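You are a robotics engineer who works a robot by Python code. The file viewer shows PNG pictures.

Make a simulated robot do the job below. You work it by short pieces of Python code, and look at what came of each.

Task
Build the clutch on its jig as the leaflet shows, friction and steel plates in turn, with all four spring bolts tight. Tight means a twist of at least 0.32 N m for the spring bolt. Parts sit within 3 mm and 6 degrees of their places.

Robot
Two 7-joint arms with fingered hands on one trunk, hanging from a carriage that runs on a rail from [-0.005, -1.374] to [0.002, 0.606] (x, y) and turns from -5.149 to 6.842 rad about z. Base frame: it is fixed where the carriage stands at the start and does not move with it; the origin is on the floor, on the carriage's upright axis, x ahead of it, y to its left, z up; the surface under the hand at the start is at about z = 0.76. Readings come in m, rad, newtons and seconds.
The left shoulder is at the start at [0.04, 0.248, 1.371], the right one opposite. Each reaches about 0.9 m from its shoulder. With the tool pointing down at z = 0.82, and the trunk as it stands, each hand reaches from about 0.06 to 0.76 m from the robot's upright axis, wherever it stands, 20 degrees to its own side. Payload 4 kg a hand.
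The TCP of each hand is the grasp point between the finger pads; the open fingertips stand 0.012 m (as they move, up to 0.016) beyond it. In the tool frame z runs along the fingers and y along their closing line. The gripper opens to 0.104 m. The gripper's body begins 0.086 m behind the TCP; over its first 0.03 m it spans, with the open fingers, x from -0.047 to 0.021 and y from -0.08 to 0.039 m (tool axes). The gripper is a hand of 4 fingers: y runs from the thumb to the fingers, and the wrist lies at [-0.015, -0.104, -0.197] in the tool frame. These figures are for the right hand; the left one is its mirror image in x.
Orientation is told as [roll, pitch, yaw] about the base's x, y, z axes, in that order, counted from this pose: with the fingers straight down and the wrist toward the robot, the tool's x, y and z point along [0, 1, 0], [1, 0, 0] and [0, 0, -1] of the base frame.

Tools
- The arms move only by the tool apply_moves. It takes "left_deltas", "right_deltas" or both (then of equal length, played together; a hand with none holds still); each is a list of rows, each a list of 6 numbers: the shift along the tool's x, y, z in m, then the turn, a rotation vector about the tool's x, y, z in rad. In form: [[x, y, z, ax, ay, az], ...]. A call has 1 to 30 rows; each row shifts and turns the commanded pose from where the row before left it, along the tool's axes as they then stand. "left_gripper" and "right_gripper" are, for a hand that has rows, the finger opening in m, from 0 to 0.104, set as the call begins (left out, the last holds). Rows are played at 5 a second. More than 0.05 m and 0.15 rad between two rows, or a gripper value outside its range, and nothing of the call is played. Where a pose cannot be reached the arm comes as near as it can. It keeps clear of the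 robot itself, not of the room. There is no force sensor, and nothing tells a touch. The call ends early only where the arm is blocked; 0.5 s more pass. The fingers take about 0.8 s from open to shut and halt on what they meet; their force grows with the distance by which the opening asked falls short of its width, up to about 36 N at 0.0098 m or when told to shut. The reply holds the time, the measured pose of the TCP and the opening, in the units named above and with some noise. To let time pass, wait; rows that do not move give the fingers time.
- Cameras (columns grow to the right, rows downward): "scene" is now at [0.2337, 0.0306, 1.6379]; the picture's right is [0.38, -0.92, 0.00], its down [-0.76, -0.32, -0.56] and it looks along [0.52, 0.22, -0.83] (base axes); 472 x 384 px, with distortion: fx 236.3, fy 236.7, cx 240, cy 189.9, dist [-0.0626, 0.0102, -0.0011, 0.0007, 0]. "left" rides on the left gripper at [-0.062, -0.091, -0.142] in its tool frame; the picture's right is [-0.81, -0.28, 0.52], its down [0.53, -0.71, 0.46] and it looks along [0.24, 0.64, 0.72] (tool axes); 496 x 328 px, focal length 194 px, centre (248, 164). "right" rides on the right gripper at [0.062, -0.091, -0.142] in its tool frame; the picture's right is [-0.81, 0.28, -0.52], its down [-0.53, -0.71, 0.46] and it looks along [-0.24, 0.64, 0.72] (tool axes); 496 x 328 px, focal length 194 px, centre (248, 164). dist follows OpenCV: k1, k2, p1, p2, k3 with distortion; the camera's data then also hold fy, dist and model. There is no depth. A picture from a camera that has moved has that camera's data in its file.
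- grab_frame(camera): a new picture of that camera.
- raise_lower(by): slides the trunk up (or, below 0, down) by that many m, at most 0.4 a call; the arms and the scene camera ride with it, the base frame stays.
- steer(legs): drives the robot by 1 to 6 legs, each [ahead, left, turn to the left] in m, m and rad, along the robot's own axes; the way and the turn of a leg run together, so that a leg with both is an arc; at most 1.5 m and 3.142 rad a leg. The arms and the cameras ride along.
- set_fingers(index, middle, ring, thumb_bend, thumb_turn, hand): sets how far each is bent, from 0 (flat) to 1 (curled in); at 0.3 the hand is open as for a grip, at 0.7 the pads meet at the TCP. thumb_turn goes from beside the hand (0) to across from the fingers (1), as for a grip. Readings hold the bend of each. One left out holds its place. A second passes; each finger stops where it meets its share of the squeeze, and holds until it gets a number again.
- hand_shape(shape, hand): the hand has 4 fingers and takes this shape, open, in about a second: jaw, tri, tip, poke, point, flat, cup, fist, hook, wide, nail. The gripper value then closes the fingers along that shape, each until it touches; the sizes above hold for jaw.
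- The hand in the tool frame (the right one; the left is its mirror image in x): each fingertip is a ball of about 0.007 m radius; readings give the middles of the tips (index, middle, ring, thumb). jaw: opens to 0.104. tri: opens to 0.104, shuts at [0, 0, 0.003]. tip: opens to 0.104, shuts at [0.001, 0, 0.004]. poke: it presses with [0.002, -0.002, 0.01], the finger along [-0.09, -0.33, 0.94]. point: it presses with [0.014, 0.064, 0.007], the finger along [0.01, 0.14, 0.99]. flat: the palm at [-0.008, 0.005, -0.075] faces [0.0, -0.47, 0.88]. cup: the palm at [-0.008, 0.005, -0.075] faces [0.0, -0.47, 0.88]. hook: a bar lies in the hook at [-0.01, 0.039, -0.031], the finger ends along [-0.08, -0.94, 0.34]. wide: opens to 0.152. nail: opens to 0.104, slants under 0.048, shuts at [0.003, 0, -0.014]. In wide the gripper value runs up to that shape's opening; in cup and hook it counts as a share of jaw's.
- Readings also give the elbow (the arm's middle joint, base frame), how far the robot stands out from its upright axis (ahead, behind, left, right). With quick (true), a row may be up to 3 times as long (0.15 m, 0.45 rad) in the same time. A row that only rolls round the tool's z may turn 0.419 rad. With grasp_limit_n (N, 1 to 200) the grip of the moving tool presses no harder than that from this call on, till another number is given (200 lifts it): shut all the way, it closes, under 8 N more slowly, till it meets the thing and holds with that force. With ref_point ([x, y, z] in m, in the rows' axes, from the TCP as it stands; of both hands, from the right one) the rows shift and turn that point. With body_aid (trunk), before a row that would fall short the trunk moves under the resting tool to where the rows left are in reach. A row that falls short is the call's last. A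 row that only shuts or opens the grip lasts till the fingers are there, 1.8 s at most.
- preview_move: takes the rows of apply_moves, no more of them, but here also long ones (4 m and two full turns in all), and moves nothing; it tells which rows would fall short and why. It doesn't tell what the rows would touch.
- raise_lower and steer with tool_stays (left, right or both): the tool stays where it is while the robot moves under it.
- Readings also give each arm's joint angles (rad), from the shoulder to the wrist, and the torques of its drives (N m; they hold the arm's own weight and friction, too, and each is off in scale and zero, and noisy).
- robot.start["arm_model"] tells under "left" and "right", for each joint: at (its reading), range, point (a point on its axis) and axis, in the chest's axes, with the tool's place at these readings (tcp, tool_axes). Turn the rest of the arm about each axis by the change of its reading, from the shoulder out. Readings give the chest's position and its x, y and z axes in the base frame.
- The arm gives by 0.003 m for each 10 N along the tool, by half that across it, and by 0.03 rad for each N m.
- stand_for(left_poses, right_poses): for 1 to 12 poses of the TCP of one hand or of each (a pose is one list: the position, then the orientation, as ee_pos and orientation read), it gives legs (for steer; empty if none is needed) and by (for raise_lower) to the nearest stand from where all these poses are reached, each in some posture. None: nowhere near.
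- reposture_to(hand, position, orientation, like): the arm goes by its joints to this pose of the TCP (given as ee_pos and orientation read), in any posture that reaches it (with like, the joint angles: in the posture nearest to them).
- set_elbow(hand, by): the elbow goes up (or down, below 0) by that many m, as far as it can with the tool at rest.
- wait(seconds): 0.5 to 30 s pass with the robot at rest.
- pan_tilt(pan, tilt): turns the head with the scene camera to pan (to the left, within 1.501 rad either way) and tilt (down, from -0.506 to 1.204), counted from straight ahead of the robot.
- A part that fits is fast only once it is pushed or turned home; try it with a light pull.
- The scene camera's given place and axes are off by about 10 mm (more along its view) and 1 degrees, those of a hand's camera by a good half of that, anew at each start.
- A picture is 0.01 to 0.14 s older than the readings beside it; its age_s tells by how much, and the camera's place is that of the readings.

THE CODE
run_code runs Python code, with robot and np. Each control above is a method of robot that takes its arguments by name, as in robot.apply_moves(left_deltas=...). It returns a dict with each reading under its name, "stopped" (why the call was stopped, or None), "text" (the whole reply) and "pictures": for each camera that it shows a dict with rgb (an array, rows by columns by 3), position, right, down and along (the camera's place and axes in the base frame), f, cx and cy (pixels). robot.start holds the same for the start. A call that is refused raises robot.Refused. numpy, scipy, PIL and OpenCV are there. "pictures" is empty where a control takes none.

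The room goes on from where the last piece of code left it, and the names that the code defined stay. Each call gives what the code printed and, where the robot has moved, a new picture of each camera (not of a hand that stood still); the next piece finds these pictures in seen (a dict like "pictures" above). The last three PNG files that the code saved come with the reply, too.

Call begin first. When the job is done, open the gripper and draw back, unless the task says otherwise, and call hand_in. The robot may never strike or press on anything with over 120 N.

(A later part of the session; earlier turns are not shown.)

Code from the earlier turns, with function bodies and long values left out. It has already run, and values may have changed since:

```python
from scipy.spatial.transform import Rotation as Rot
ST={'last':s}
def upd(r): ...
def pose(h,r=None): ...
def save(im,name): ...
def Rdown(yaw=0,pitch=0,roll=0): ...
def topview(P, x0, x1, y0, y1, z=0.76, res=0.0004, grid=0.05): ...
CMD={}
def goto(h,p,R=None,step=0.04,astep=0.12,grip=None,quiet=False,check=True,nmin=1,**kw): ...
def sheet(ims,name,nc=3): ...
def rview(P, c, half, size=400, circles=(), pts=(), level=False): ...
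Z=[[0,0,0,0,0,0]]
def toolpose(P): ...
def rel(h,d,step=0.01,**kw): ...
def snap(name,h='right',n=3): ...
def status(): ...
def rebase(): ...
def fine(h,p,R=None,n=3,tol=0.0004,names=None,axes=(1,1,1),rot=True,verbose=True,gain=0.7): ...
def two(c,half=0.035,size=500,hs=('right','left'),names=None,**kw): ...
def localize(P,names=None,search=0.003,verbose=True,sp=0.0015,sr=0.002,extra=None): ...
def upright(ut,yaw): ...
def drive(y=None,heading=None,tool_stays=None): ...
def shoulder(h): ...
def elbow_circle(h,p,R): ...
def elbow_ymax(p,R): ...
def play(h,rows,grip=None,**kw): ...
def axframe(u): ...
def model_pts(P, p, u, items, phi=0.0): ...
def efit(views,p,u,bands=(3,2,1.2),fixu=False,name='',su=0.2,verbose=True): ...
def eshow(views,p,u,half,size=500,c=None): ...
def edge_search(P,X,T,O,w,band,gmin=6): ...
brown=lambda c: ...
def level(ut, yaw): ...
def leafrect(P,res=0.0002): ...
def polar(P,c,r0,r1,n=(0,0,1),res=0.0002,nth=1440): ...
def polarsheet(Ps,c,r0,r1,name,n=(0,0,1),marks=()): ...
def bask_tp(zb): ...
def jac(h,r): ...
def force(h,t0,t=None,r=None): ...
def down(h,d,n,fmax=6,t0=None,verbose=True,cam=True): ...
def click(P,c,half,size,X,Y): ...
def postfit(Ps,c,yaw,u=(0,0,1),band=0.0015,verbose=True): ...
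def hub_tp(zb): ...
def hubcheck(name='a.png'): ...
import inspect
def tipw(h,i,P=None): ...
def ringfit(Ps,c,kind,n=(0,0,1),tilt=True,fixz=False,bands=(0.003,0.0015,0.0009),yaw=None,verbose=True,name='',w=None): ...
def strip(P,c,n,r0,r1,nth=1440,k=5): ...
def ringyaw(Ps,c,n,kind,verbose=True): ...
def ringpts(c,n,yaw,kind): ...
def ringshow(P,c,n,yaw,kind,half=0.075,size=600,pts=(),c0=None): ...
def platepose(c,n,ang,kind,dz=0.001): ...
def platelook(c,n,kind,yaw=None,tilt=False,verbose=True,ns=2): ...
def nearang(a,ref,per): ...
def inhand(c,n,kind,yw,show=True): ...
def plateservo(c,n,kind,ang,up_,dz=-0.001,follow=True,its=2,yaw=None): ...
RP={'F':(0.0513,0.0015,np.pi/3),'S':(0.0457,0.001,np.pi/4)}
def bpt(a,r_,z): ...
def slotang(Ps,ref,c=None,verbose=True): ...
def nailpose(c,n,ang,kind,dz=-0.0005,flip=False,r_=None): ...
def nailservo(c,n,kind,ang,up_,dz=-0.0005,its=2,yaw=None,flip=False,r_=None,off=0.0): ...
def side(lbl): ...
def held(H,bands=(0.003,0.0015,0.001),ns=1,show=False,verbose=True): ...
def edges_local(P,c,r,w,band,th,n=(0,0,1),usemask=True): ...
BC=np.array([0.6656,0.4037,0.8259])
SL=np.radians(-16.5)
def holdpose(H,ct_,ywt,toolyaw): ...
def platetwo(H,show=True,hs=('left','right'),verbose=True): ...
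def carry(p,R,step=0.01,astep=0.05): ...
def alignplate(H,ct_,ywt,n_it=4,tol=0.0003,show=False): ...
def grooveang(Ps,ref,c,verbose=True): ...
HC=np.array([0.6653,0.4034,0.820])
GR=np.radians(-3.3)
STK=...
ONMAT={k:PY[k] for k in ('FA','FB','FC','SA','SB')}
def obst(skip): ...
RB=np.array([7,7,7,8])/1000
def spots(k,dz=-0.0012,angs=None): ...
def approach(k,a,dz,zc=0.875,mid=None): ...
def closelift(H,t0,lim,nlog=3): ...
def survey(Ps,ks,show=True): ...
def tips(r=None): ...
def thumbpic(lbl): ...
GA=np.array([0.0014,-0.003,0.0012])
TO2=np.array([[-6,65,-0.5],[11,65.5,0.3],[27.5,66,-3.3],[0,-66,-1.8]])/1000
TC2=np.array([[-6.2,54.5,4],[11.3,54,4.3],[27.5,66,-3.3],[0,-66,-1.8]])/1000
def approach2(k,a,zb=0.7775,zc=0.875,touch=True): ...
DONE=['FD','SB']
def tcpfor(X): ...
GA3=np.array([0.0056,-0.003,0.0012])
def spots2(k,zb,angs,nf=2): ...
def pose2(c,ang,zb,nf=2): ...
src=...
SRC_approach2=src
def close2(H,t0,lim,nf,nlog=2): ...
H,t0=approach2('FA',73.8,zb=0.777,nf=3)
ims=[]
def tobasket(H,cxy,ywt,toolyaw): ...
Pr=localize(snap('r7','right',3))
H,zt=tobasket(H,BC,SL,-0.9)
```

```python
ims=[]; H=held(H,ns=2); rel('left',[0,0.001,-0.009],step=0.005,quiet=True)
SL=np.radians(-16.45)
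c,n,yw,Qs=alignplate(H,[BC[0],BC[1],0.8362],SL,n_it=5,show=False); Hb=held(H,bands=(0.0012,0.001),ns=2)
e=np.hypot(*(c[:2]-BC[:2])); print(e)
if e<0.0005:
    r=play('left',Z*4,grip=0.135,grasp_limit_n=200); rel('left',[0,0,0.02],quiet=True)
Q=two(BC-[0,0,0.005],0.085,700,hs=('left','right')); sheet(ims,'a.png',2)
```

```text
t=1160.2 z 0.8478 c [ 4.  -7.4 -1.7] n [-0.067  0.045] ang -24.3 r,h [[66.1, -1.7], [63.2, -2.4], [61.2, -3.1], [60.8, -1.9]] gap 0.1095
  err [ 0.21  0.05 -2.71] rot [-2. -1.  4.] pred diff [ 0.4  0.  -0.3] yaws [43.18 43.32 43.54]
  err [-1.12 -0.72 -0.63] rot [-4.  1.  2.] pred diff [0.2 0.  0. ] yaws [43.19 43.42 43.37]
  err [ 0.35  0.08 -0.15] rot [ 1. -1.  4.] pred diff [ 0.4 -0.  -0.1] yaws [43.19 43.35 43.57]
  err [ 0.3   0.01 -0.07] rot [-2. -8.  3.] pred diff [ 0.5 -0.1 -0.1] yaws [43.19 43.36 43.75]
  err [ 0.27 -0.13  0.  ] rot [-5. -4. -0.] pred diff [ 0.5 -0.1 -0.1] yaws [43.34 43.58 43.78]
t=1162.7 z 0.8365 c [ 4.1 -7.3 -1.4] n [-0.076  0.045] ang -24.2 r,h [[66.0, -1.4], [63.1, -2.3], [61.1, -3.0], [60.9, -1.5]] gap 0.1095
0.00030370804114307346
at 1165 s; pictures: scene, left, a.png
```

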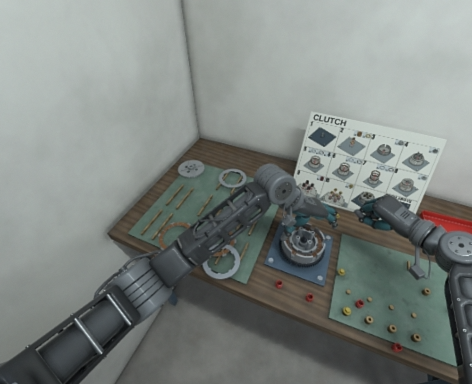

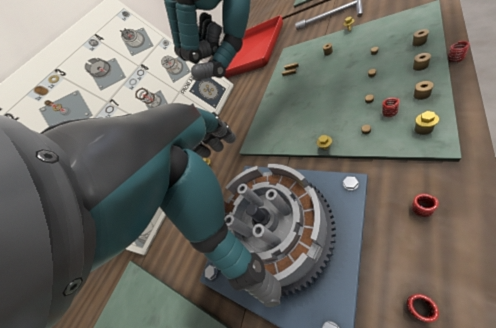

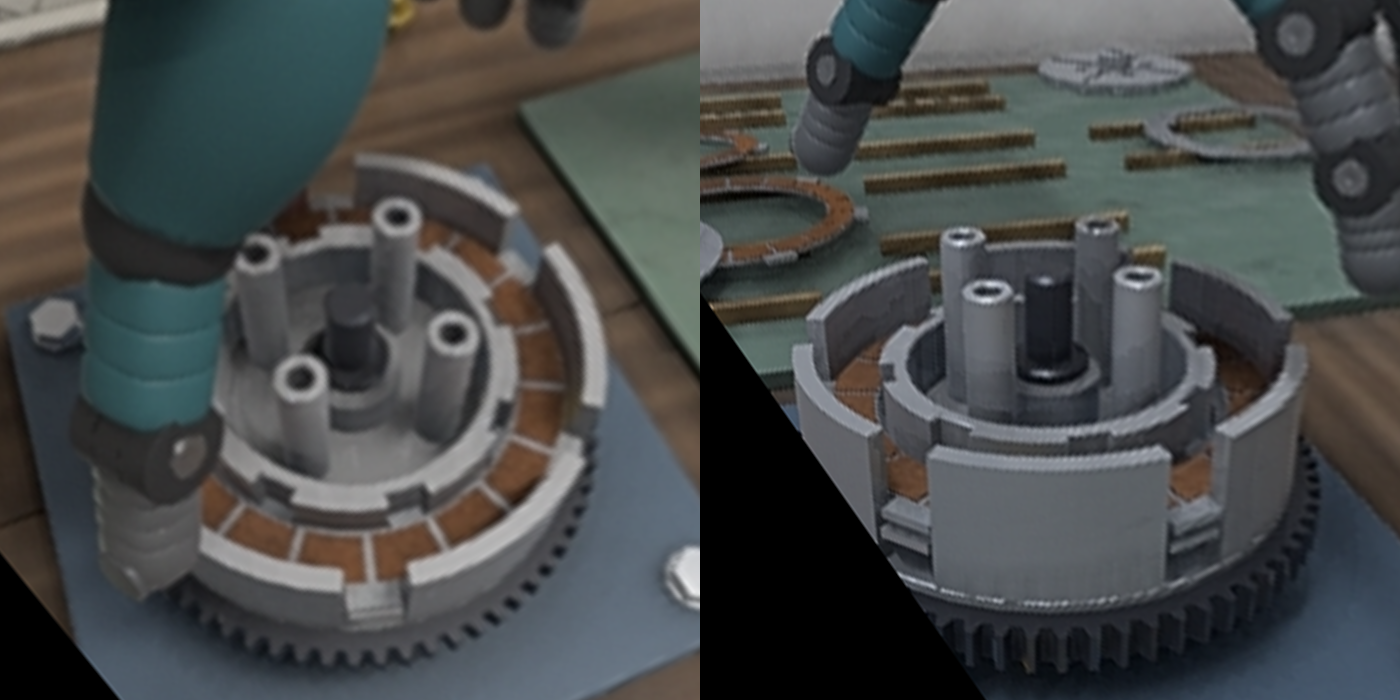

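```python
del ONMAT['FA']; DONE.append('FA')
DP=[0.0]
def pose2(c,ang,zb,nf=2):
    R=Rdown(ang-(0.02 if nf==2 else 0.092))@Rot.from_rotvec([-0.05+DP[0],0,0]).as_matrix(); return np.array([c[0],c[1],zb])-R@(GA if nf==2 else GA3),R
SRC_approach2=SRC_approach2.replace("zt<zb+0.0005","zt<zb+DP[0]*0.063+0.0005"); exec(SRC_approach2)
DP[0]=-0.028; ONMAT['SA']=(ONMAT['SA'][0],np.array([-0.032,-0.006,1.]),ONMAT['SA'][2])
rel('left',[0,0,0.03],step=0.02,quiet=True)
goto('left',[0.62,0.55,0.885],Rdown(0.0),step=0.03,quiet=True)
ims=[]; H,t0=approach2('SA',38,zb=0.7772,nf=2,touch=False); print(H); sheet(ims,'a.png',1)
```

```text
elbow [0.2248, 0.7423, 0.8473] [0.415, 0.356, -0.428, 2.103, -0.178, -2.012, 1.005]
1171.2 wide 0.1175 [[-7.1, 64.7, -0.6], [10.9, 65.5, 0.4], [27.8, 65.9, -4.2], [-0.3, -65.8, -1.5]] [0.27, 0.27, 0.26, 0.11, 0.97]
  c [0.5324 0.6057 0.7809] err [ 0.1  0.  -2.7] [-1. -3.  1.] lm 8 sdz 0.14
  c [0.5325 0.6057 0.7809] err [-0.4 -0.2 -4.7] [-1. -2.  1.] lm 8 sdz 0.13
  c [0.5323 0.6057 0.7809] err [-0.5 -0.1 -1.6] [-1. -3.  2.] lm 8 sdz 0.13
  c [0.5322 0.6056 0.7809] err [ 0.1  0.1 -1.8] [-0. -3.  1.] lm 8 sdz 0.13
0 [-0.1  0.3  0. ] [np.float64(786.1), np.float64(785.2), np.float64(789.9), np.float64(777.2)] 8
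1 [-0.   0.1 -0. ] [np.float64(785.1), np.float64(784.2), np.float64(788.8), np.float64(776.1)] 8
2 [-0.2  0.1  0.3] [np.float64(784.0), np.float64(783.1), np.float64(787.7), np.float64(775.0)] 8
tips-c [[59.4, 33.0, 3.1], [49.3, 47.9, 2.2], [39.2, 61.5, 6.8], [-49.0, -39.5, -5.9]]
{'c': array([ 0.00202794, -0.00262115, -0.0025934 ]), 'n': array([ 0.01565136,  0.04687133, -0.99930882]), 'kind': 'S'}
at 1178 s; pictures: scene, left, a.png
```

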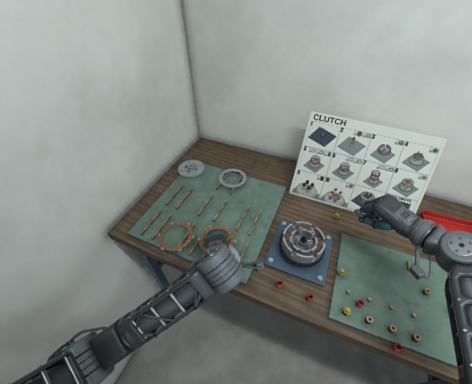

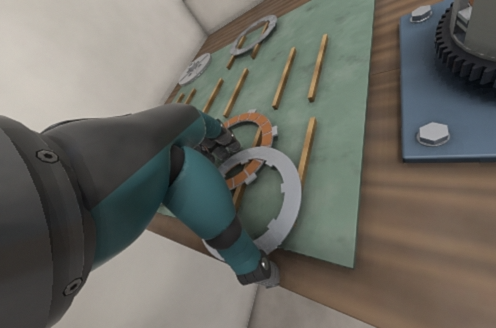

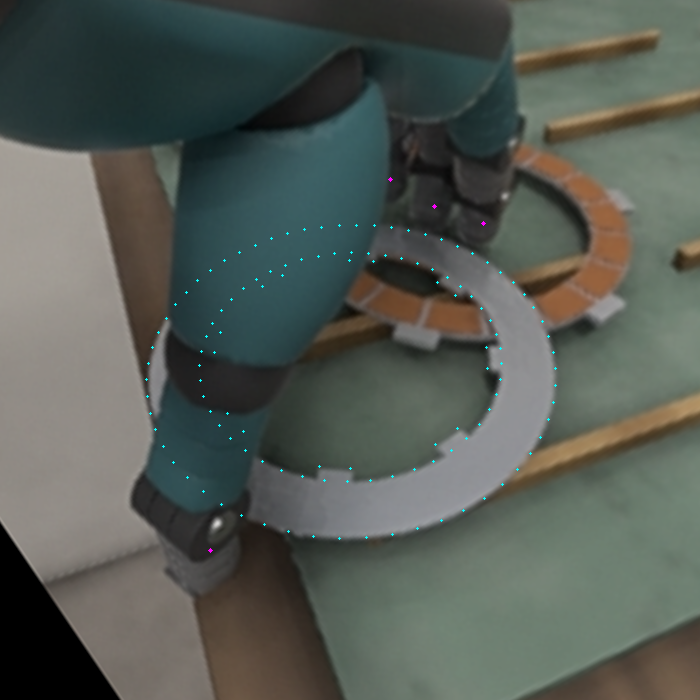

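```python
ims=[]; rel('left',[0,0,-0.0007],quiet=True); H=close2(H,t0,3.0,2); sheet(ims,'a.png',3)
```

```text
1179.7 fingers 0.1072 [[-7.6, 56.7, 2.5], [10.8, 55.6, 3.4], [27.8, 65.9, -4.2], [-0.3, -65.8, -1.5]] [0.34, 0.33, 0.26, 0.1, 0.97]
1183.0 fingers 0.1036 [[-5.6, 51.5, 3.0], [10.8, 49.4, 3.9], [27.8, 65.9, -4.2], [0.1, -66.3, -1.4]] [0.37, 0.38, 0.26, 0.09, 0.97]
t=1183.0 z 0.7781 c [ 3.4 -9.1 -3.4] n [0.019 0.017] ang -18.1 r,h [[61.4, -5.5], [59.1, -6.1], [78.8, 2.6], [57.2, -3.0]] gap 0.1036
F [ 0.6  0.1 -0.7]
t=1183.6 z 0.7848 c [ 3.4 -9.1 -3.2] n [-0.062  0.018] ang -18.1 r,h [[61.4, -4.5], [59.0, -6.5], [78.9, 0.9], [57.3, -2.7]] gap 0.1035
t=1184.3 z 0.7875 c [ 3.4 -9.1 -3.1] n [-0.06   0.017] ang -18.1 r,h [[61.4, -4.5], [59.0, -6.4], [78.9, 0.9], [57.3, -2.5]] gap 0.1035
t=1185.1 z 0.7913 c [ 3.3 -9.7 -3.5] n [-0.046  0.036] ang -17.8 r,h [[62.1, -3.8], [59.8, -5.6], [79.4, 2.3], [56.6, -4.0]] gap 0.1035
t=1186.6 z 0.7914 c [ 3.3 -9.6 -3.4] n [-0.049  0.034] ang -17.8 r,h [[61.9, -3.9], [59.6, -5.7], [79.3, 2.1], [56.7, -3.8]] gap 0.1035
t=1188.1 z 0.7914 c [ 3.3 -9.7 -3.4] n [-0.047  0.035] ang -17.8 r,h [[62.0, -3.8], [59.7, -5.6], [79.4, 2.3], [56.6, -3.8]] gap 0.1035
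at 1188 s; pictures: scene, left, a.png
```

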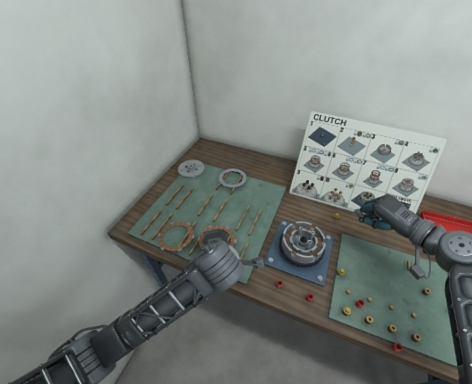

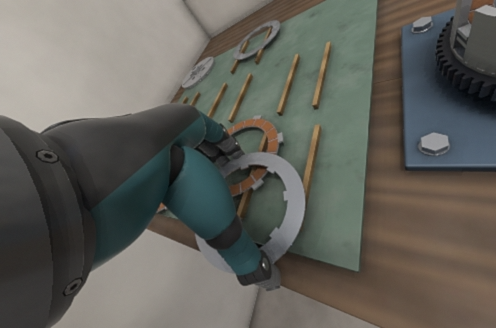

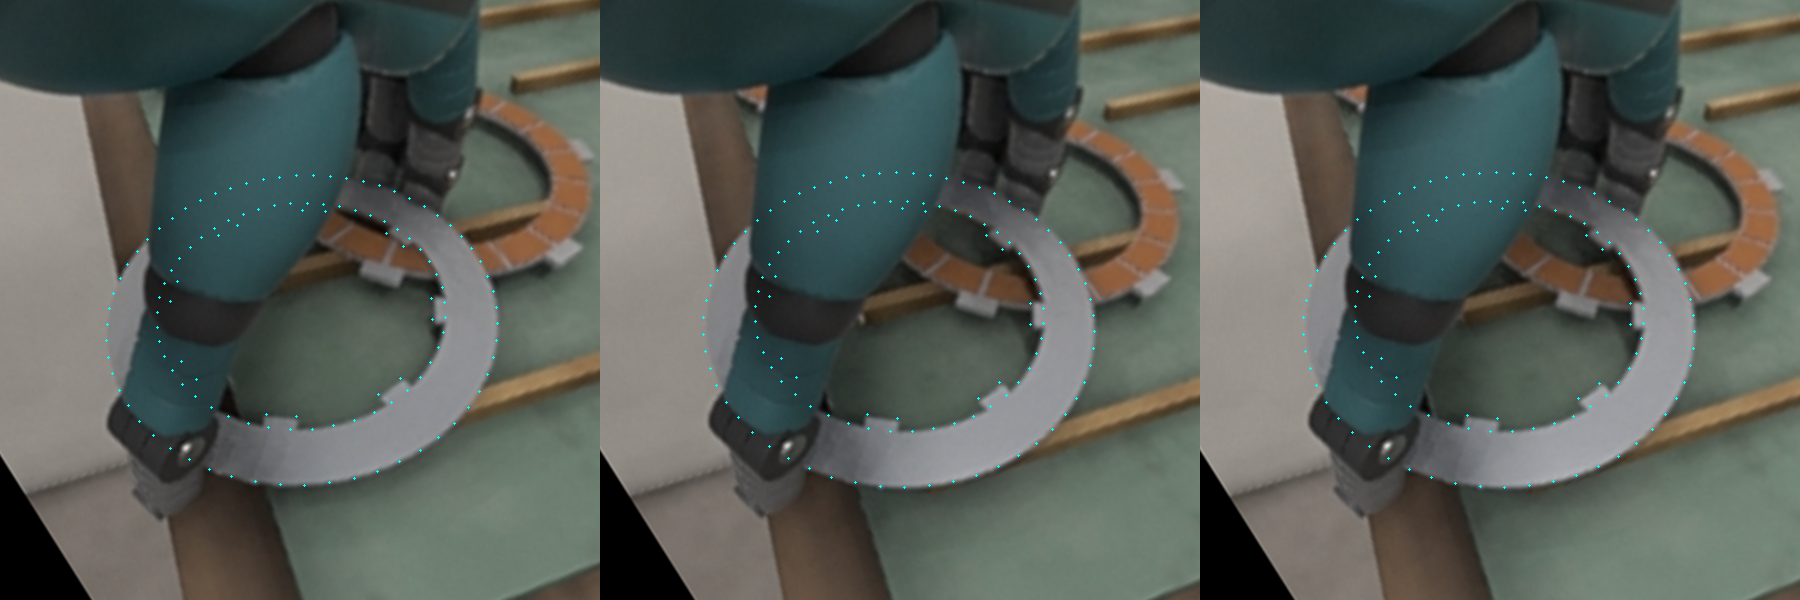

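```python
def tobasket(H,cxy,ywt,toolyaw):
    carry(CMD['left'][0]+[0,0,0.868-CMD['left'][0][2]],None,0.008); H=held(H,ns=2)
    p,R=holdpose(H,[0.66,0.58,0.872],ywt,0.5*(toolyaw+ST['last']['left_orientation'][2])); carry(p,R,0.012,0.06); H=held(H,ns=2); H0=H
    p,R=holdpose(H,[cxy[0]+0.001,cxy[1]+0.002,0.868],ywt,toolyaw); carry(p,R,0.012,0.06); H=held(H,ns=2)
    rel('left',[0,0,-0.024],step=0.006,quiet=True)
    T=np.array(ST['last']['left_fingertips']); low=[((t-H['c'])@H['n']-rb) for t,rb in zip(T,RB) if np.linalg.norm(t-H['c'])<0.067]
    zt=BC[2]-min(low)+0.0005; print('release top z',zt)
    c,n,yw,Qs=alignplate(H,[cxy[0],cxy[1],zt],ywt,n_it=6,show=True); held(H,bands=(0.0012,0.001),ns=2)
    return H,zt,c
ims=[]
carry(CMD['left'][0]+[0,0,0.008],None,0.004); carry(CMD['left'][0]+[0.10,-0.02,0.0],None,0.01)
grooveang([localize(snap('r7','right',3),verbose=False)],-3,HC)
H,zt,c=tobasket(H,HC,GR,-0.53); sheet(ims,'a.png',2)
```

```text
groove [(-3.5, 0.99)]
t=1193.9 z 0.8719 c [ 3.5 -8.8 -2.8] n [-0.082  0.016] ang -18.3 r,h [[61.1, -4.1], [58.7, -6.3], [78.6, 0.6], [57.6, -2.1]] gap 0.1034
t=1195.8 z 0.8735 c [ 3.6 -8.8 -2.7] n [-0.085  0.014] ang -18.0 r,h [[61.1, -4.0], [58.6, -6.3], [78.5, 0.5], [57.6, -1.8]] gap 0.1034
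t=1199.5 z 0.8702 c [ 3.6 -8.9 -2.9] n [-0.098  0.01 ] ang -18.3 r,h [[61.3, -4.4], [58.8, -6.9], [78.7, -0.3], [57.5, -1.8]] gap 0.1034
release top z 0.8402966211537792
  err [-0.87  0.45 -5.58] rot [-13.  14.   7.] pred diff [ 0.  -0.1  0.1] yaws [41.45 41.31 41.25]
  err [-0.08 -0.4  -0.89] rot [-3.  6.  8.] pred diff [ 0.2 -0.2 -0.2] yaws [41.42 41.23 41.4 ]
  err [ 0.21 -0.15 -0.38] rot [-1. -3. -1.] pred diff [ 0.2 -0.2 -0.1] yaws [41.93 41.73 42.02]
t=1202.0 z 0.8403 c [ 3.8 -8.9 -2.5] n [-0.109  0.004] ang -18.5 r,h [[61.3, -4.3], [58.7, -7.0], [78.6, -0.7], [57.5, -0.9]] gap 0.1034
at 1202 s; pictures: scene, left, a.png
```

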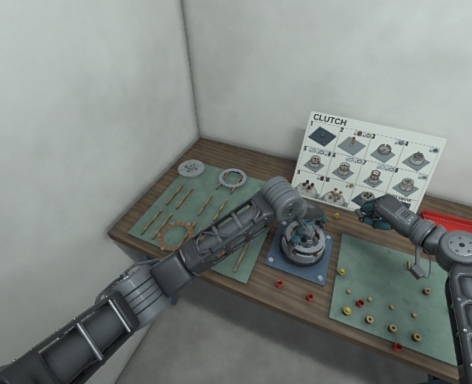

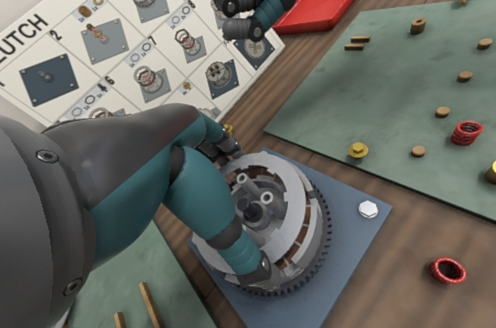

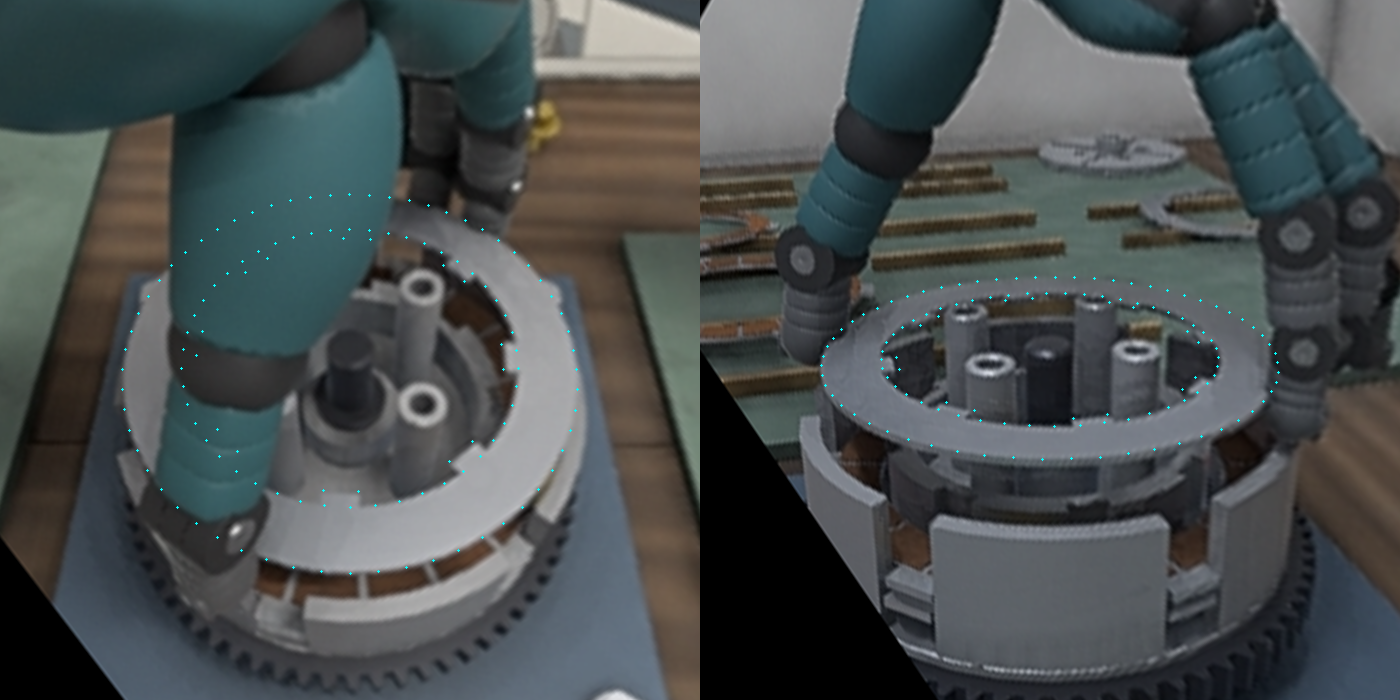

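```python
ims=[]
r=play('left',Z*4,grip=0.135,grasp_limit_n=200); rel('left',[0,0,0.02],quiet=True)
Q=two(BC-[0,0,0.005],0.085,700,hs=('left','right')); sheet(ims,'a.png',2)
```

```text
at 1205 s; pictures: scene, left, a.png
```

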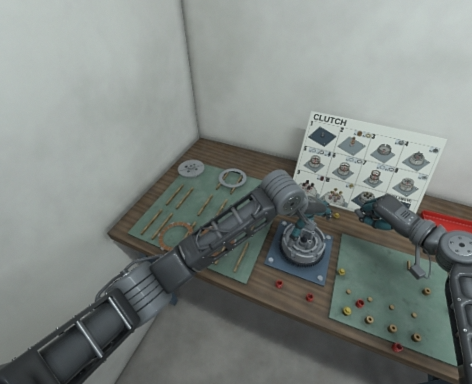

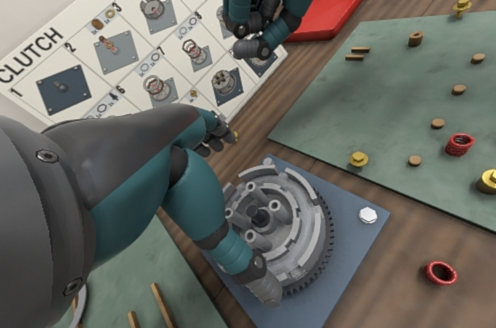

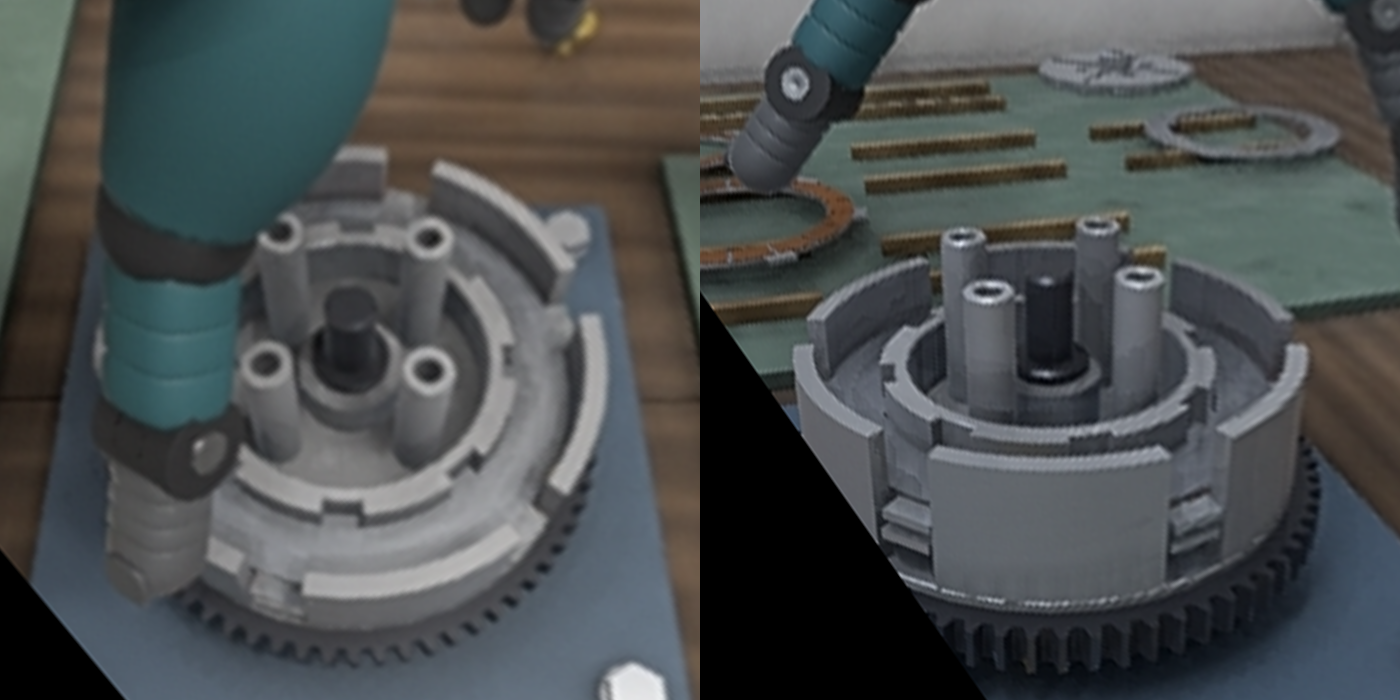

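```python
del ONMAT['SA']; DONE.append('SA'); DP[0]=0.0
rel('left',[0,0,0.03],step=0.02,quiet=True)
goto('left',[0.64,0.58,0.885],Rdown(-0.3),step=0.03,quiet=True)
goto('left',[0.61,0.70,0.86],Rdown(0.0),quiet=True); P=snap('q3','left',3); Q3=localize(P)
survey([Q3],['FC'])
save(topview(Q3,0.46,0.80,0.53,0.87,z=0.779,res=0.0005),'a.png')
for nf in (3,2):
    print(nf,spots2('FC',0.7768,np.degrees(ONMAT['FC'][2])+30+60*np.arange(-3,2),nf))
for d in (-8,8): print(d,spots2('FC',0.7768,np.degrees(ONMAT['FC'][2])+30+d+60*np.arange(-3,2),2))
```

```text
loc left [] 18 dv [-1.3  1.   0.6  3.6  2.2 -2.3] sd [0.15 0.13 0.11 0.77 0.94 0.48] med res 0.37
 yaw deg [49.12] -> 49.12
FC F c [0.5897 0.6495 0.7801] n [0.    0.007 1.   ] pts 212 inl 0.92 rms 0.19
   moved [-0.6 -0.1  0.7]
3 [(-100.9, [10.5, 14.9, 11.7, -2.8], 0.59), (-40.9, [8.2, 3.8, 2.0, 1.4], 0.483), (19.1, [30.9, 14.5, 2.9, 0.0], 0.44), (79.1, [-5.6, -6.2, -2.8, 18.4], 0.518), (139.1, [-5.4, 0.4, 11.8, 4.6], 0.619)]
2 [(-100.9, [13.2, 13.3, 11.2, -3.0], 0.587), (-40.9, [4.6, -0.9, 6.3, 1.8], 0.48), (19.1, [22.2, 6.3, 2.3, -0.2], 0.44), (79.1, [-5.8, -5.9, -3.5, 18.6], 0.521), (139.1, [-2.2, 6.3, 18.9, 4.6], 0.621)]
-8 [(-108.9, [10.0, 14.6, 10.4, -5.2], 0.6), (-48.9, [7.5, 4.0, 1.8, -4.5], 0.493), (11.1, [31.4, 14.8, 3.0, 8.2], 0.438), (71.1, [-5.9, -6.4, 3.1, 17.2], 0.507), (131.1, [-4.9, -0.0, 10.4, 8.5], 0.611)]
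8 [(-92.9, [15.2, 13.3, 13.2, -2.0], 0.573), (-32.9, [3.2, 1.1, 14.6, 8.8], 0.468), (27.1, [13.3, 0.1, 7.2, -7.5], 0.445), (87.1, [-6.1, -6.1, -4.0, 17.6], 0.536), (147.1, [2.1, 14.3, 28.3, -0.3], 0.63)]
at 1210 s; pictures: scene, left, a.png
```

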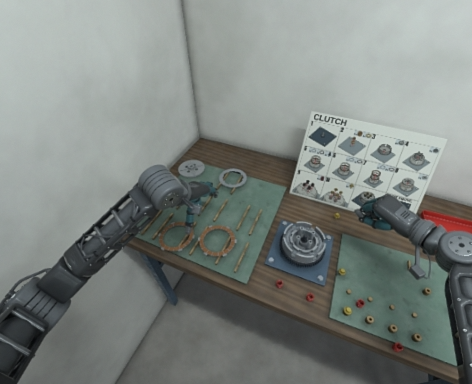

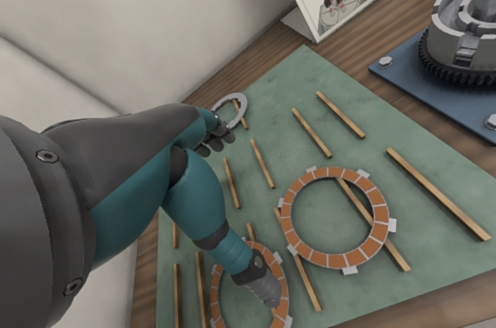

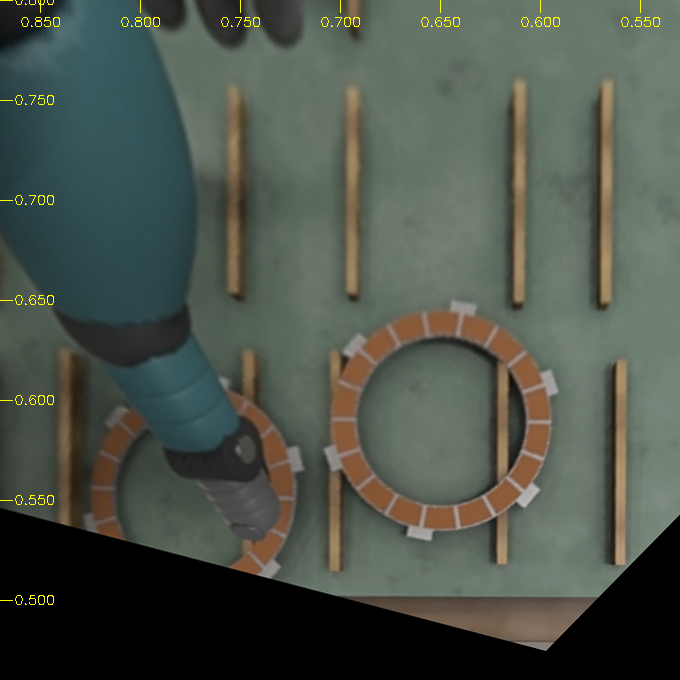

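```python
ONMAT['FC']=(np.array([0.5900,0.6496,0.7796]),np.array([0,0,1.]),ONMAT['FC'][2])
ims=[]; H,t0=approach2('FC',-40.5,zb=0.777,nf=3); print(H)
rel('left',[0,0,0.0005],quiet=True)
sheet(ims,'a.png',1)
```

```text
elbow [0.222, 0.8695, 0.9241] [0.492, 0.792, -0.284, 1.803, 1.14, -1.335, -0.286]
1216.3 wide 0.1188 [[-6.6, 65.3, -0.5], [11.1, 66.2, 1.6], [27.9, 65.4, -3.7], [0.3, -65.7, -2.3]] [0.27, 0.27, 0.26, 0.07, 0.98]
  c [0.5903 0.6491 0.7796] err [-0.4  3.  -3.8] [-8. -6.  7.] lm 11 sdz 0.1
  c [0.5905 0.649  0.7796] err [-0.8  0.1 -4.4] [ 0. -3. -1.] lm 11 sdz 0.1
  c [0.5907 0.6492 0.7796] err [0.6 0.  0.1] [ 0. -5.  0.] lm 11 sdz 0.09
  c [0.5907 0.649  0.7796] err [ 0.3 -0.1 -1.9] [-1. -4.  0.] lm 11 sdz 0.1
0 [-0.9  0.4  1.4] [np.float64(784.5), np.float64(782.4), np.float64(787.6), np.float64(780.0)] 8
1 [-0.8  0.2  1.2] [np.float64(783.6), np.float64(781.5), np.float64(786.7), np.float64(779.3)] 8
2 [-0.7  0.2  1. ] [np.float64(782.3), np.float64(780.2), np.float64(785.4), np.float64(777.6)] 8
3 [-0.4 -0.2  2.1] [np.float64(781.3), np.float64(779.2), np.float64(784.4), np.float64(776.7)] 8
tips-c [[38.8, -56.1, 3.2], [52.1, -44.4, 1.1], [63.5, -31.9, 6.3], [-47.5, 41.7, -1.5]]
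{'c': array([ 0.00483243, -0.00200271, -0.00041118]), 'n': array([-0.00348663,  0.0456612 , -0.9989509 ]), 'kind': 'F'}
at 1225 s; pictures: scene, left, a.png
```

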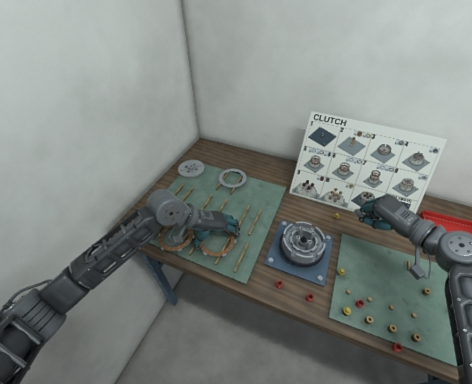

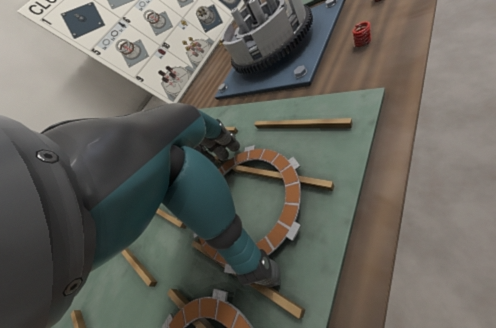

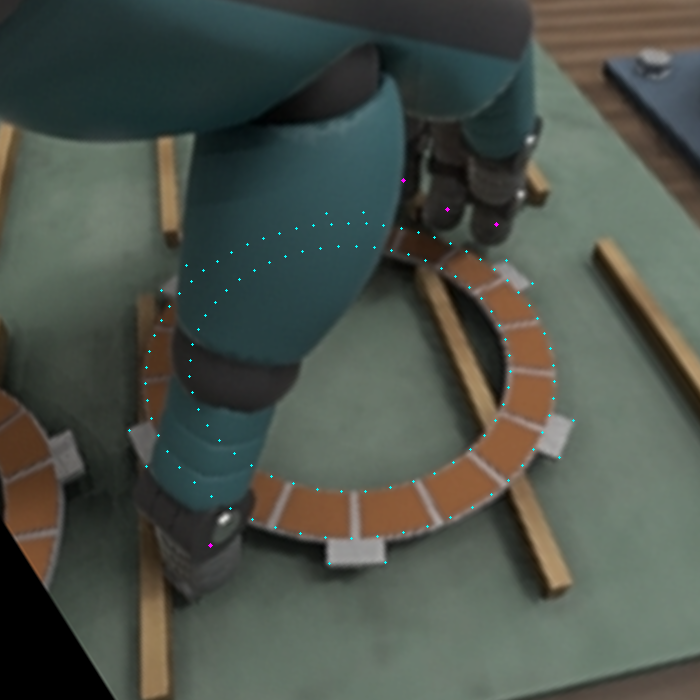

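```python
import inspect
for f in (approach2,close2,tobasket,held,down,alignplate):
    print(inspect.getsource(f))
print(status())
print(H)
```

```text
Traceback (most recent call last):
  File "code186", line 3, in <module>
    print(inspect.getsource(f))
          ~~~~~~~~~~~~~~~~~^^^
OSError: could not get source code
at 1225 s; pictures: none, as the robot has not moved
```

```python
import inspect
print(status())
print(H)
```

```text
robot [0.0034, 0.4149, -0.093] chest [0.0027, 0.4139, 1.117] out [0.786, 0.094, 0.546, 0.382] elbows [0.1947, 0.8631, 0.9044] [0.2859, 0.0767, 0.9505] stopped None
None
{'c': array([ 0.00483243, -0.00200271, -0.00041118]), 'n': array([-0.00348663,  0.0456612 , -0.9989509 ]), 'kind': 'F'}
at 1225 s; pictures: none, as the robot has not moved
```

```python
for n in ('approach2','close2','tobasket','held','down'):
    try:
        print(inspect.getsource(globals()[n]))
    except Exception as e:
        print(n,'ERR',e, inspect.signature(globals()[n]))
print(ONMAT); tips(); print(tipw('left',3), CMD['left'][0])
```

```text
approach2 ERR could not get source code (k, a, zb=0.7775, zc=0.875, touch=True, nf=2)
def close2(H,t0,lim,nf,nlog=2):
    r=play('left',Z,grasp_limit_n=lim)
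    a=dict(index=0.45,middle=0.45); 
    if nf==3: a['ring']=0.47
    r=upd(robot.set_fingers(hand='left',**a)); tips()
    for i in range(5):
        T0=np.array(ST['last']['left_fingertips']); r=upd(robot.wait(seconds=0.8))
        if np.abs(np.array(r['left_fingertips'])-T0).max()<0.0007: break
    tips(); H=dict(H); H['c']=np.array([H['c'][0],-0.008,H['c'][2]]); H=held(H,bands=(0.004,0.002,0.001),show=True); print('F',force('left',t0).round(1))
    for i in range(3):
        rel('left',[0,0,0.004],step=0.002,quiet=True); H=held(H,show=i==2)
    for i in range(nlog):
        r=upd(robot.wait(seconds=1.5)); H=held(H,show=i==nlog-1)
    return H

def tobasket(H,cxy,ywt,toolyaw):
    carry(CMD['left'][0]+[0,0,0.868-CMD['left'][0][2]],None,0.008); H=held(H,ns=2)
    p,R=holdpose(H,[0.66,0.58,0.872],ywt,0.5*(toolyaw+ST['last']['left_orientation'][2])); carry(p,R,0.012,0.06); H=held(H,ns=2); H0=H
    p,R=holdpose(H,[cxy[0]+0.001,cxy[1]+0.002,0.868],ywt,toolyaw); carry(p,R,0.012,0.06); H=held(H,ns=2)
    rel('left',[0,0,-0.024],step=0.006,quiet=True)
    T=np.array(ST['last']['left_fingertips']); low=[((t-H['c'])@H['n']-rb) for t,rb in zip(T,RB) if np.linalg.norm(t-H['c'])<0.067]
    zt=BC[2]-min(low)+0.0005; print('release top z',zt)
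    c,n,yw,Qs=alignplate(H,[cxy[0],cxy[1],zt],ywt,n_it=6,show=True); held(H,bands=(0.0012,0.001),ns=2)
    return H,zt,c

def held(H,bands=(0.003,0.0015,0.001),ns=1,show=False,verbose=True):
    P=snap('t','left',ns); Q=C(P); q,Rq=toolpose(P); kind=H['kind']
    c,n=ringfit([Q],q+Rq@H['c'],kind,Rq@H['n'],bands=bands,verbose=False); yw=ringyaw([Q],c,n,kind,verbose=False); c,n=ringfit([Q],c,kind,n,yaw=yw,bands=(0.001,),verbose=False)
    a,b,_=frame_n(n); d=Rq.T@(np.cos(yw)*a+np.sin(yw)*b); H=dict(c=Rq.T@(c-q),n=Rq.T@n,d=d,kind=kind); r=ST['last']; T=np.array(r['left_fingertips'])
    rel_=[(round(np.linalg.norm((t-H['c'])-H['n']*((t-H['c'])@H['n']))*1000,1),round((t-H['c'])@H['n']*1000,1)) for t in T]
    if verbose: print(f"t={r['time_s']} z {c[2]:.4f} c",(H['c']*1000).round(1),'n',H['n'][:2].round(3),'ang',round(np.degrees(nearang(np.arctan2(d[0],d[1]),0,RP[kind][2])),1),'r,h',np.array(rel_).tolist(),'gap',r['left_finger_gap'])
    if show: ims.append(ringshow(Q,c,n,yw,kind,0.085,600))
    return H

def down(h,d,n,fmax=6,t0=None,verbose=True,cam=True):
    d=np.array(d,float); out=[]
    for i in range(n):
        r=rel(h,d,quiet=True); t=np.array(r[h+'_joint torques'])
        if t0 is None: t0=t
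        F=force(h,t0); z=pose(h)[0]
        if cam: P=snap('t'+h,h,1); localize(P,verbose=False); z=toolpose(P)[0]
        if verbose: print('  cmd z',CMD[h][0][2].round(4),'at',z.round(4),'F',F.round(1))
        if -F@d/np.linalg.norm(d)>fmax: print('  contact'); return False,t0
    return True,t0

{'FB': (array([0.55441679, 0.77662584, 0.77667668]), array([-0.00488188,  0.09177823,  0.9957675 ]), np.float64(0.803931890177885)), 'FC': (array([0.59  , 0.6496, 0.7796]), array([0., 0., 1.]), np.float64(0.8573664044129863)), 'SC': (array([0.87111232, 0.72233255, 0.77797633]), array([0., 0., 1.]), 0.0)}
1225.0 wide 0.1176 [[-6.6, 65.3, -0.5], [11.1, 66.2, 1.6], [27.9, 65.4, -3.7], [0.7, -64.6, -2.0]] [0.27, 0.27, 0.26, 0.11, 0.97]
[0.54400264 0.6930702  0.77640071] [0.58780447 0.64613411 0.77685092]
at 1225 s; pictures: none, as the robot has not moved
```

```python
ims=[]
H=held(H)
rel('left',[0,0,-0.0018],step=0.002,quiet=True); print(force('left',t0).round(1))
H=held(H,ns=2,show=True)
save(ims[-1],'a.png') if False else None
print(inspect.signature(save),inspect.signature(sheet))
```

```text
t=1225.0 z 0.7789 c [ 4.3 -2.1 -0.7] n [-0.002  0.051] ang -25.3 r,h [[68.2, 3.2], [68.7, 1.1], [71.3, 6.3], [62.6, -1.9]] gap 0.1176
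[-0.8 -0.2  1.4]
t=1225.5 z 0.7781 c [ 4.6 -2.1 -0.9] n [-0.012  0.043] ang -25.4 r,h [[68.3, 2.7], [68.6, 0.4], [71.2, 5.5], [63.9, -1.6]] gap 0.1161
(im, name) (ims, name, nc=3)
at 1226 s; pictures: scene
```

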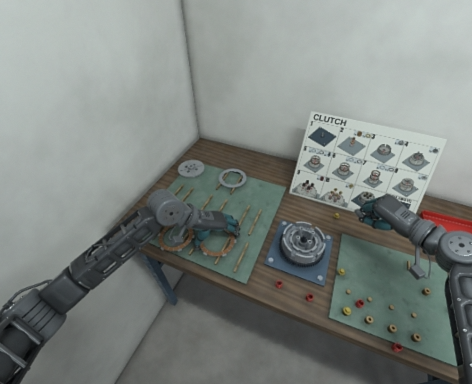

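```python
tips(); print(pose('left')[0],CMD['left'][0])
H=held(H,ns=3,show=True)
P=snap('t','left',2); Q=localize(P); print(toolpose(P)[0], P['nlm'])
sheet([ims[-1], rview(Q,tipw('left',3,P),0.03,600)],'a.png',2)
```

```text
1225.5 wide 0.1161 [[-6.6, 65.3, -0.5], [11.1, 66.2, 1.6], [27.9, 65.4, -3.7], [-0.2, -65.8, -2.0]] [0.27, 0.27, 0.26, 0.13, 0.97]
[0.5889 0.6468 0.7773] [0.58780447 0.64613411 0.77505092]
t=1225.5 z 0.7778 c [ 4.6 -2.  -0.7] n [-0.009  0.041] ang -25.4 r,h [[68.2, 2.7], [68.6, 0.5], [71.2, 5.6], [64.0, -1.2]] gap 0.1161
loc left [] 27 dv [-0.4 -2.3  1.9  5.3  2.6 -2. ] sd [0.15 0.07 0.09 0.58 0.63 0.55] med res 0.48
[0.58876182 0.64435933 0.77922514] 9
at 1226 s; pictures: a.png
```

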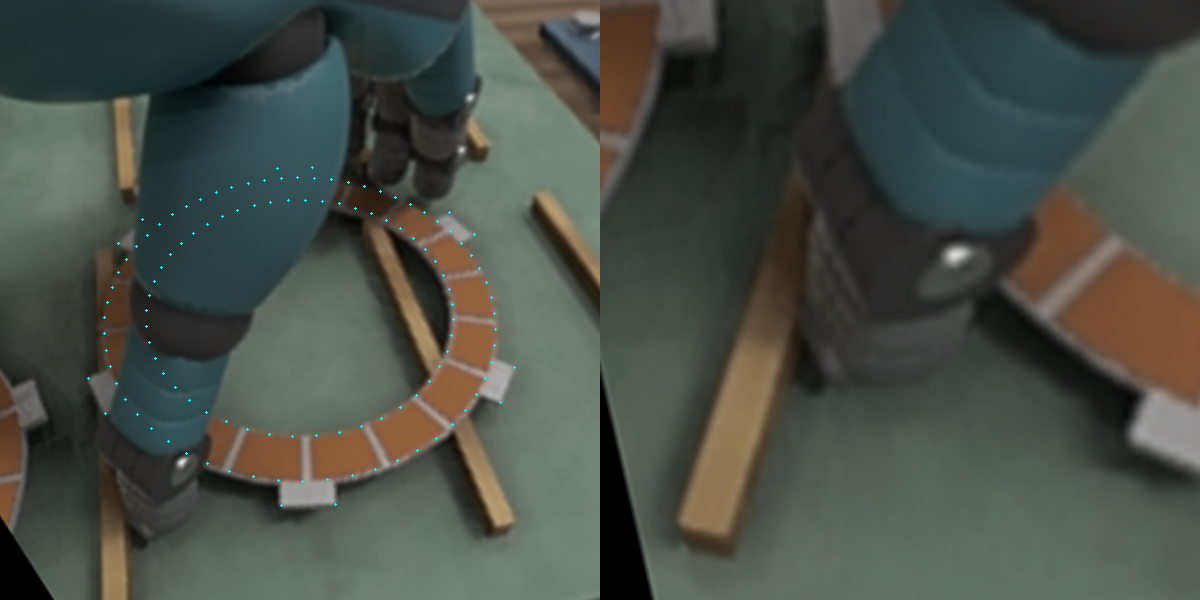

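```python
rel('left',[0,0,0.005],step=0.003,quiet=True); tips(); print(pose('left')[0],CMD['left'][0])
P=snap('t','left',3); Q=localize(P); print(toolpose(P)[0], P['nlm'])
print([tipw('left',i,P).round(4) for i in range(4)])
print(STK); print(RP, RB, GA, GA3, TO2, TC2)
survey([Q],['FC'])
print(spots2('FC',0.7765,np.arange(-46,-30,1.5),3))
print(spots2('FC',0.7765,np.arange(-46,-20,2),2))
save(topview(Q,[0.56,0.68,0.776],0.06,800) if False else rview(Q,[0.55,0.69,0.776],0.05,800),'a.png')
```

```text
1226.4 wide 0.1172 [[-6.6, 65.3, -0.5], [11.1, 66.2, 1.6], [27.9, 65.4, -3.7], [-0.2, -65.8, -2.0]] [0.27, 0.27, 0.26, 0.11, 0.97]
[0.5886 0.6458 0.7821] [0.58780447 0.64613411 0.78005092]
loc left [] 27 dv [-1.  -1.7  1.9  1.6  0.5 -2.9] sd [0.14 0.06 0.09 0.49 0.58 0.54] med res 0.4
[0.58830259 0.64431994 0.78255882] 9
[array([0.6292, 0.5931, 0.7863]), array([0.6425, 0.6047, 0.7842]), array([0.6538, 0.6172, 0.7894]), array([0.5422, 0.6913, 0.7813])]
[(0.61, 0.65, 0.761), (0.566, 0.65, 0.761), (0.558, 0.515, 0.622), (0.618, 0.517, 0.622), (0.7035, 0.515, 0.625), (0.7475, 0.515, 0.625), (0.84, 0.516, 0.626), (0.884, 0.516, 0.626), (0.884, 0.65, 0.761), (0.84, 0.65, 0.761), (0.755, 0.65, 0.761), (0.695, 0.65, 0.758), (0.755, 0.79, 0.89), (0.695, 0.79, 0.89)]
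{'F': (0.0513, 0.0015, 1.0471975511965976), 'S': (0.0457, 0.001, 0.7853981633974483)} [0.007 0.007 0.007 0.008] [ 0.0014 -0.003   0.0012] [ 0.0056 -0.003   0.0012] [[-0.006   0.065  -0.0005]
 [ 0.011   0.0655  0.0003]
 [ 0.0275  0.066  -0.0033]
 [ 0.     -0.066  -0.0012]] [[-0.0062  0.0545  0.004 ]
 [ 0.0113  0.054   0.0043]
 [ 0.0275  0.066  -0.0033]
 [ 0.     -0.066  -0.0012]]
 yaw deg [48.92] -> 48.92
FC F c [0.5901 0.6494 0.7797] n [-0.003 -0.     1.   ] pts 119 inl 0.86 rms 0.18
   moved [ 0.1 -0.2  0.1]
[(-46.0, [10.9, 4.4, 0.7, -2.6], 0.492), (-44.5, [10.2, 4.7, 0.5, -1.4], 0.49), (-43.0, [9.4, 5.2, 0.8, -0.2], 0.487), (-41.5, [8.6, 4.0, 1.5, 1.0], 0.485), (-40.0, [7.9, 2.6, 2.0, 2.3], 0.482), (-38.5, [7.2, 1.4, 2.7, 3.5], 0.48), (-37.0, [6.6, 0.4, 3.6, 4.9], 0.478), (-35.5, [6.1, -0.2, 4.7, 6.2], 0.475), (-34.0, [5.8, -1.0, 6.0, 7.5], 0.473), (-32.5, [5.6, -1.4, 7.4, 8.9], 0.471), (-31.0, [5.6, -1.9, 8.9, 10.3], 0.469)]
[(-46.0, [6.3, 1.1, 2.3, -2.1], 0.489), (-44.0, [5.6, -0.1, 3.4, -0.6], 0.486), (-42.0, [5.1, -1.1, 5.0, 1.0], 0.482), (-40.0, [4.9, -1.6, 6.7, 2.7], 0.479), (-38.0, [4.9, -2.1, 8.7, 4.4], 0.476), (-36.0, [5.3, -1.4, 10.8, 6.2], 0.473), (-34.0, [3.7, -0.1, 13.1, 8.0], 0.47), (-32.0, [2.1, 1.5, 15.3, 9.8], 0.467), (-30.0, [1.0, 3.4, 17.7, 11.7], 0.465), (-28.0, [0.0, 5.5, 20.1, 13.6], 0.462), (-26.0, [-0.6, 7.6, 22.5, 15.6], 0.459), (-24.0, [-1.1, 9.7, 25.0, 17.6], 0.457), (-22.0, [-0.7, 12.0, 27.4, 19.6], 0.455)]
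at 1226 s; pictures: scene, left, a.png
```

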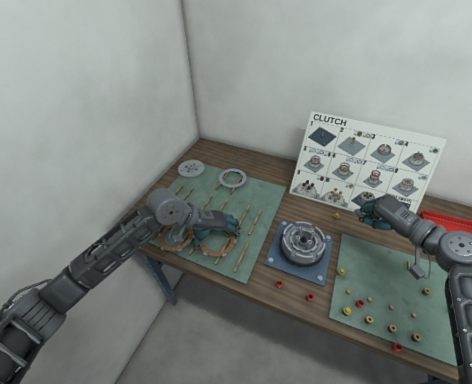

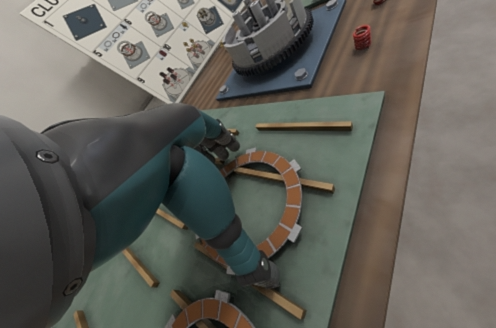

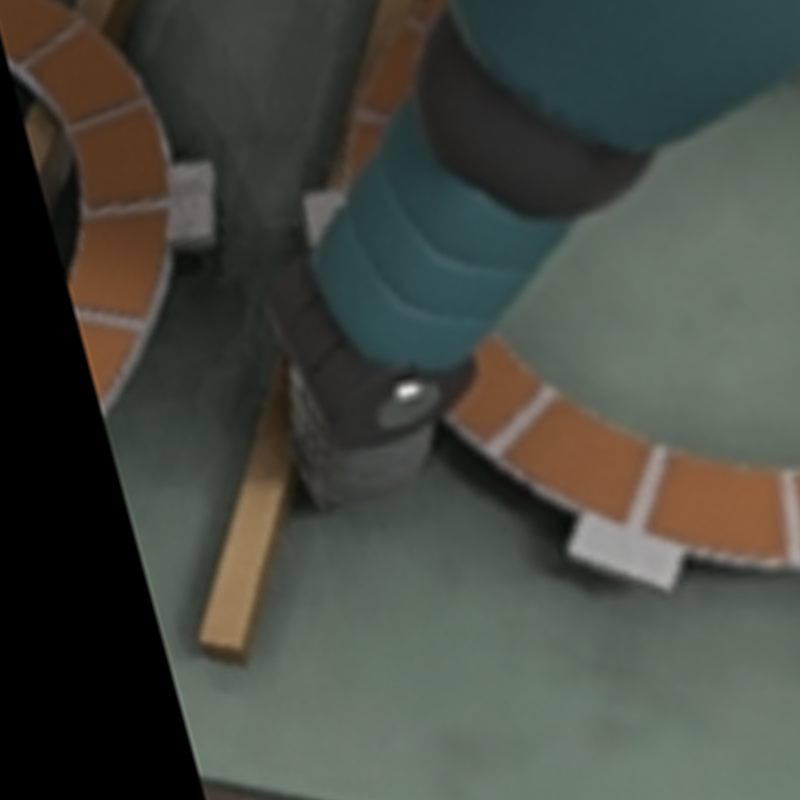

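```python
c=ONMAT['FC'][0]
p,R=pose2(c,np.radians(-38.3),0.7835,3)
q,Rq=toolpose(P); print(p,q,Rot.from_matrix(R@Rq.T).as_rotvec())
D=R@Rq.T
goto('left',CMD['left'][0]+(p-q),D@CMD['left'][1],step=0.003,quiet=True,check=False)
P=fine('left',p,R,n=3,tol=0.0004)
print([tipw('left',i,P).round(4) for i in range(4)])
t0=np.array(upd(robot.wait(seconds=0.5))['left_joint torques'])
ims=[]
for i in range(4):
    r=rel('left',[0,0,-0.0012],quiet=True); P=snap('t','left',2); localize(P,verbose=False)
    print(CMD['left'][0][2].round(4),toolpose(P)[0].round(4),'thumb',tipw('left',3,P).round(4),force('left',t0).round(1))
    H=held(H)
```

```text
[0.5883849  0.64330886 0.78484844] [0.58830259 0.64431994 0.78255882] [ 0.00212549 -0.00218869  0.03647512]
fine left [ 0.5 -0.3 -0.5] [-1.  5.  3.] lm8 -> [ 0. -0.  0.] [0. 5. 2.] lm8
[array([0.6309, 0.5935, 0.7888]), array([0.6439, 0.6056, 0.7868]), array([0.6547, 0.6185, 0.7921]), array([0.5407, 0.6887, 0.7833])]
0.7808 [0.588  0.6436 0.7831] thumb [0.5402 0.6889 0.7813] [-0.7  0.4  0.9]
t=1228.7 z 0.7779 c [ 5.6 -3.4  3.4] n [-0.001  0.051] ang -27.4 r,h [[69.5, 7.4], [69.6, 5.3], [71.9, 10.6], [62.9, 2.2]] gap 0.1163
0.7796 [0.588  0.6433 0.7821] thumb [0.5403 0.6886 0.7806] [-0.9  0.6  1.1]
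t=1229.2 z 0.7776 c [ 5.7 -3.1  2.8] n [0.008 0.047] ang -27.4 r,h [[69.3, 6.4], [69.4, 4.5], [71.7, 9.9], [63.1, 1.8]] gap 0.1163
0.7784 [0.5882 0.6432 0.7812] thumb [0.5405 0.6886 0.7797] [-0.7  0.5  0.9]
t=1229.7 z 0.7765 c [ 5.7 -3.2  1.3] n [0.005 0.052] ang -27.3 r,h [[69.5, 5.3], [69.6, 3.4], [71.8, 8.7], [62.9, 0.0]] gap 0.1163
0.7772 [0.5883 0.6431 0.7802] thumb [0.5406 0.6884 0.7788] [-0.8  0.6  1.1]
t=1230.1 z 0.7787 c [ 5.8 -3.   0.3] n [-0.002  0.049] ang -27.2 r,h [[69.3, 4.2], [69.4, 2.1], [71.6, 7.3], [63.1, -0.7]] gap 0.1163
at 1230 s; pictures: scene
```

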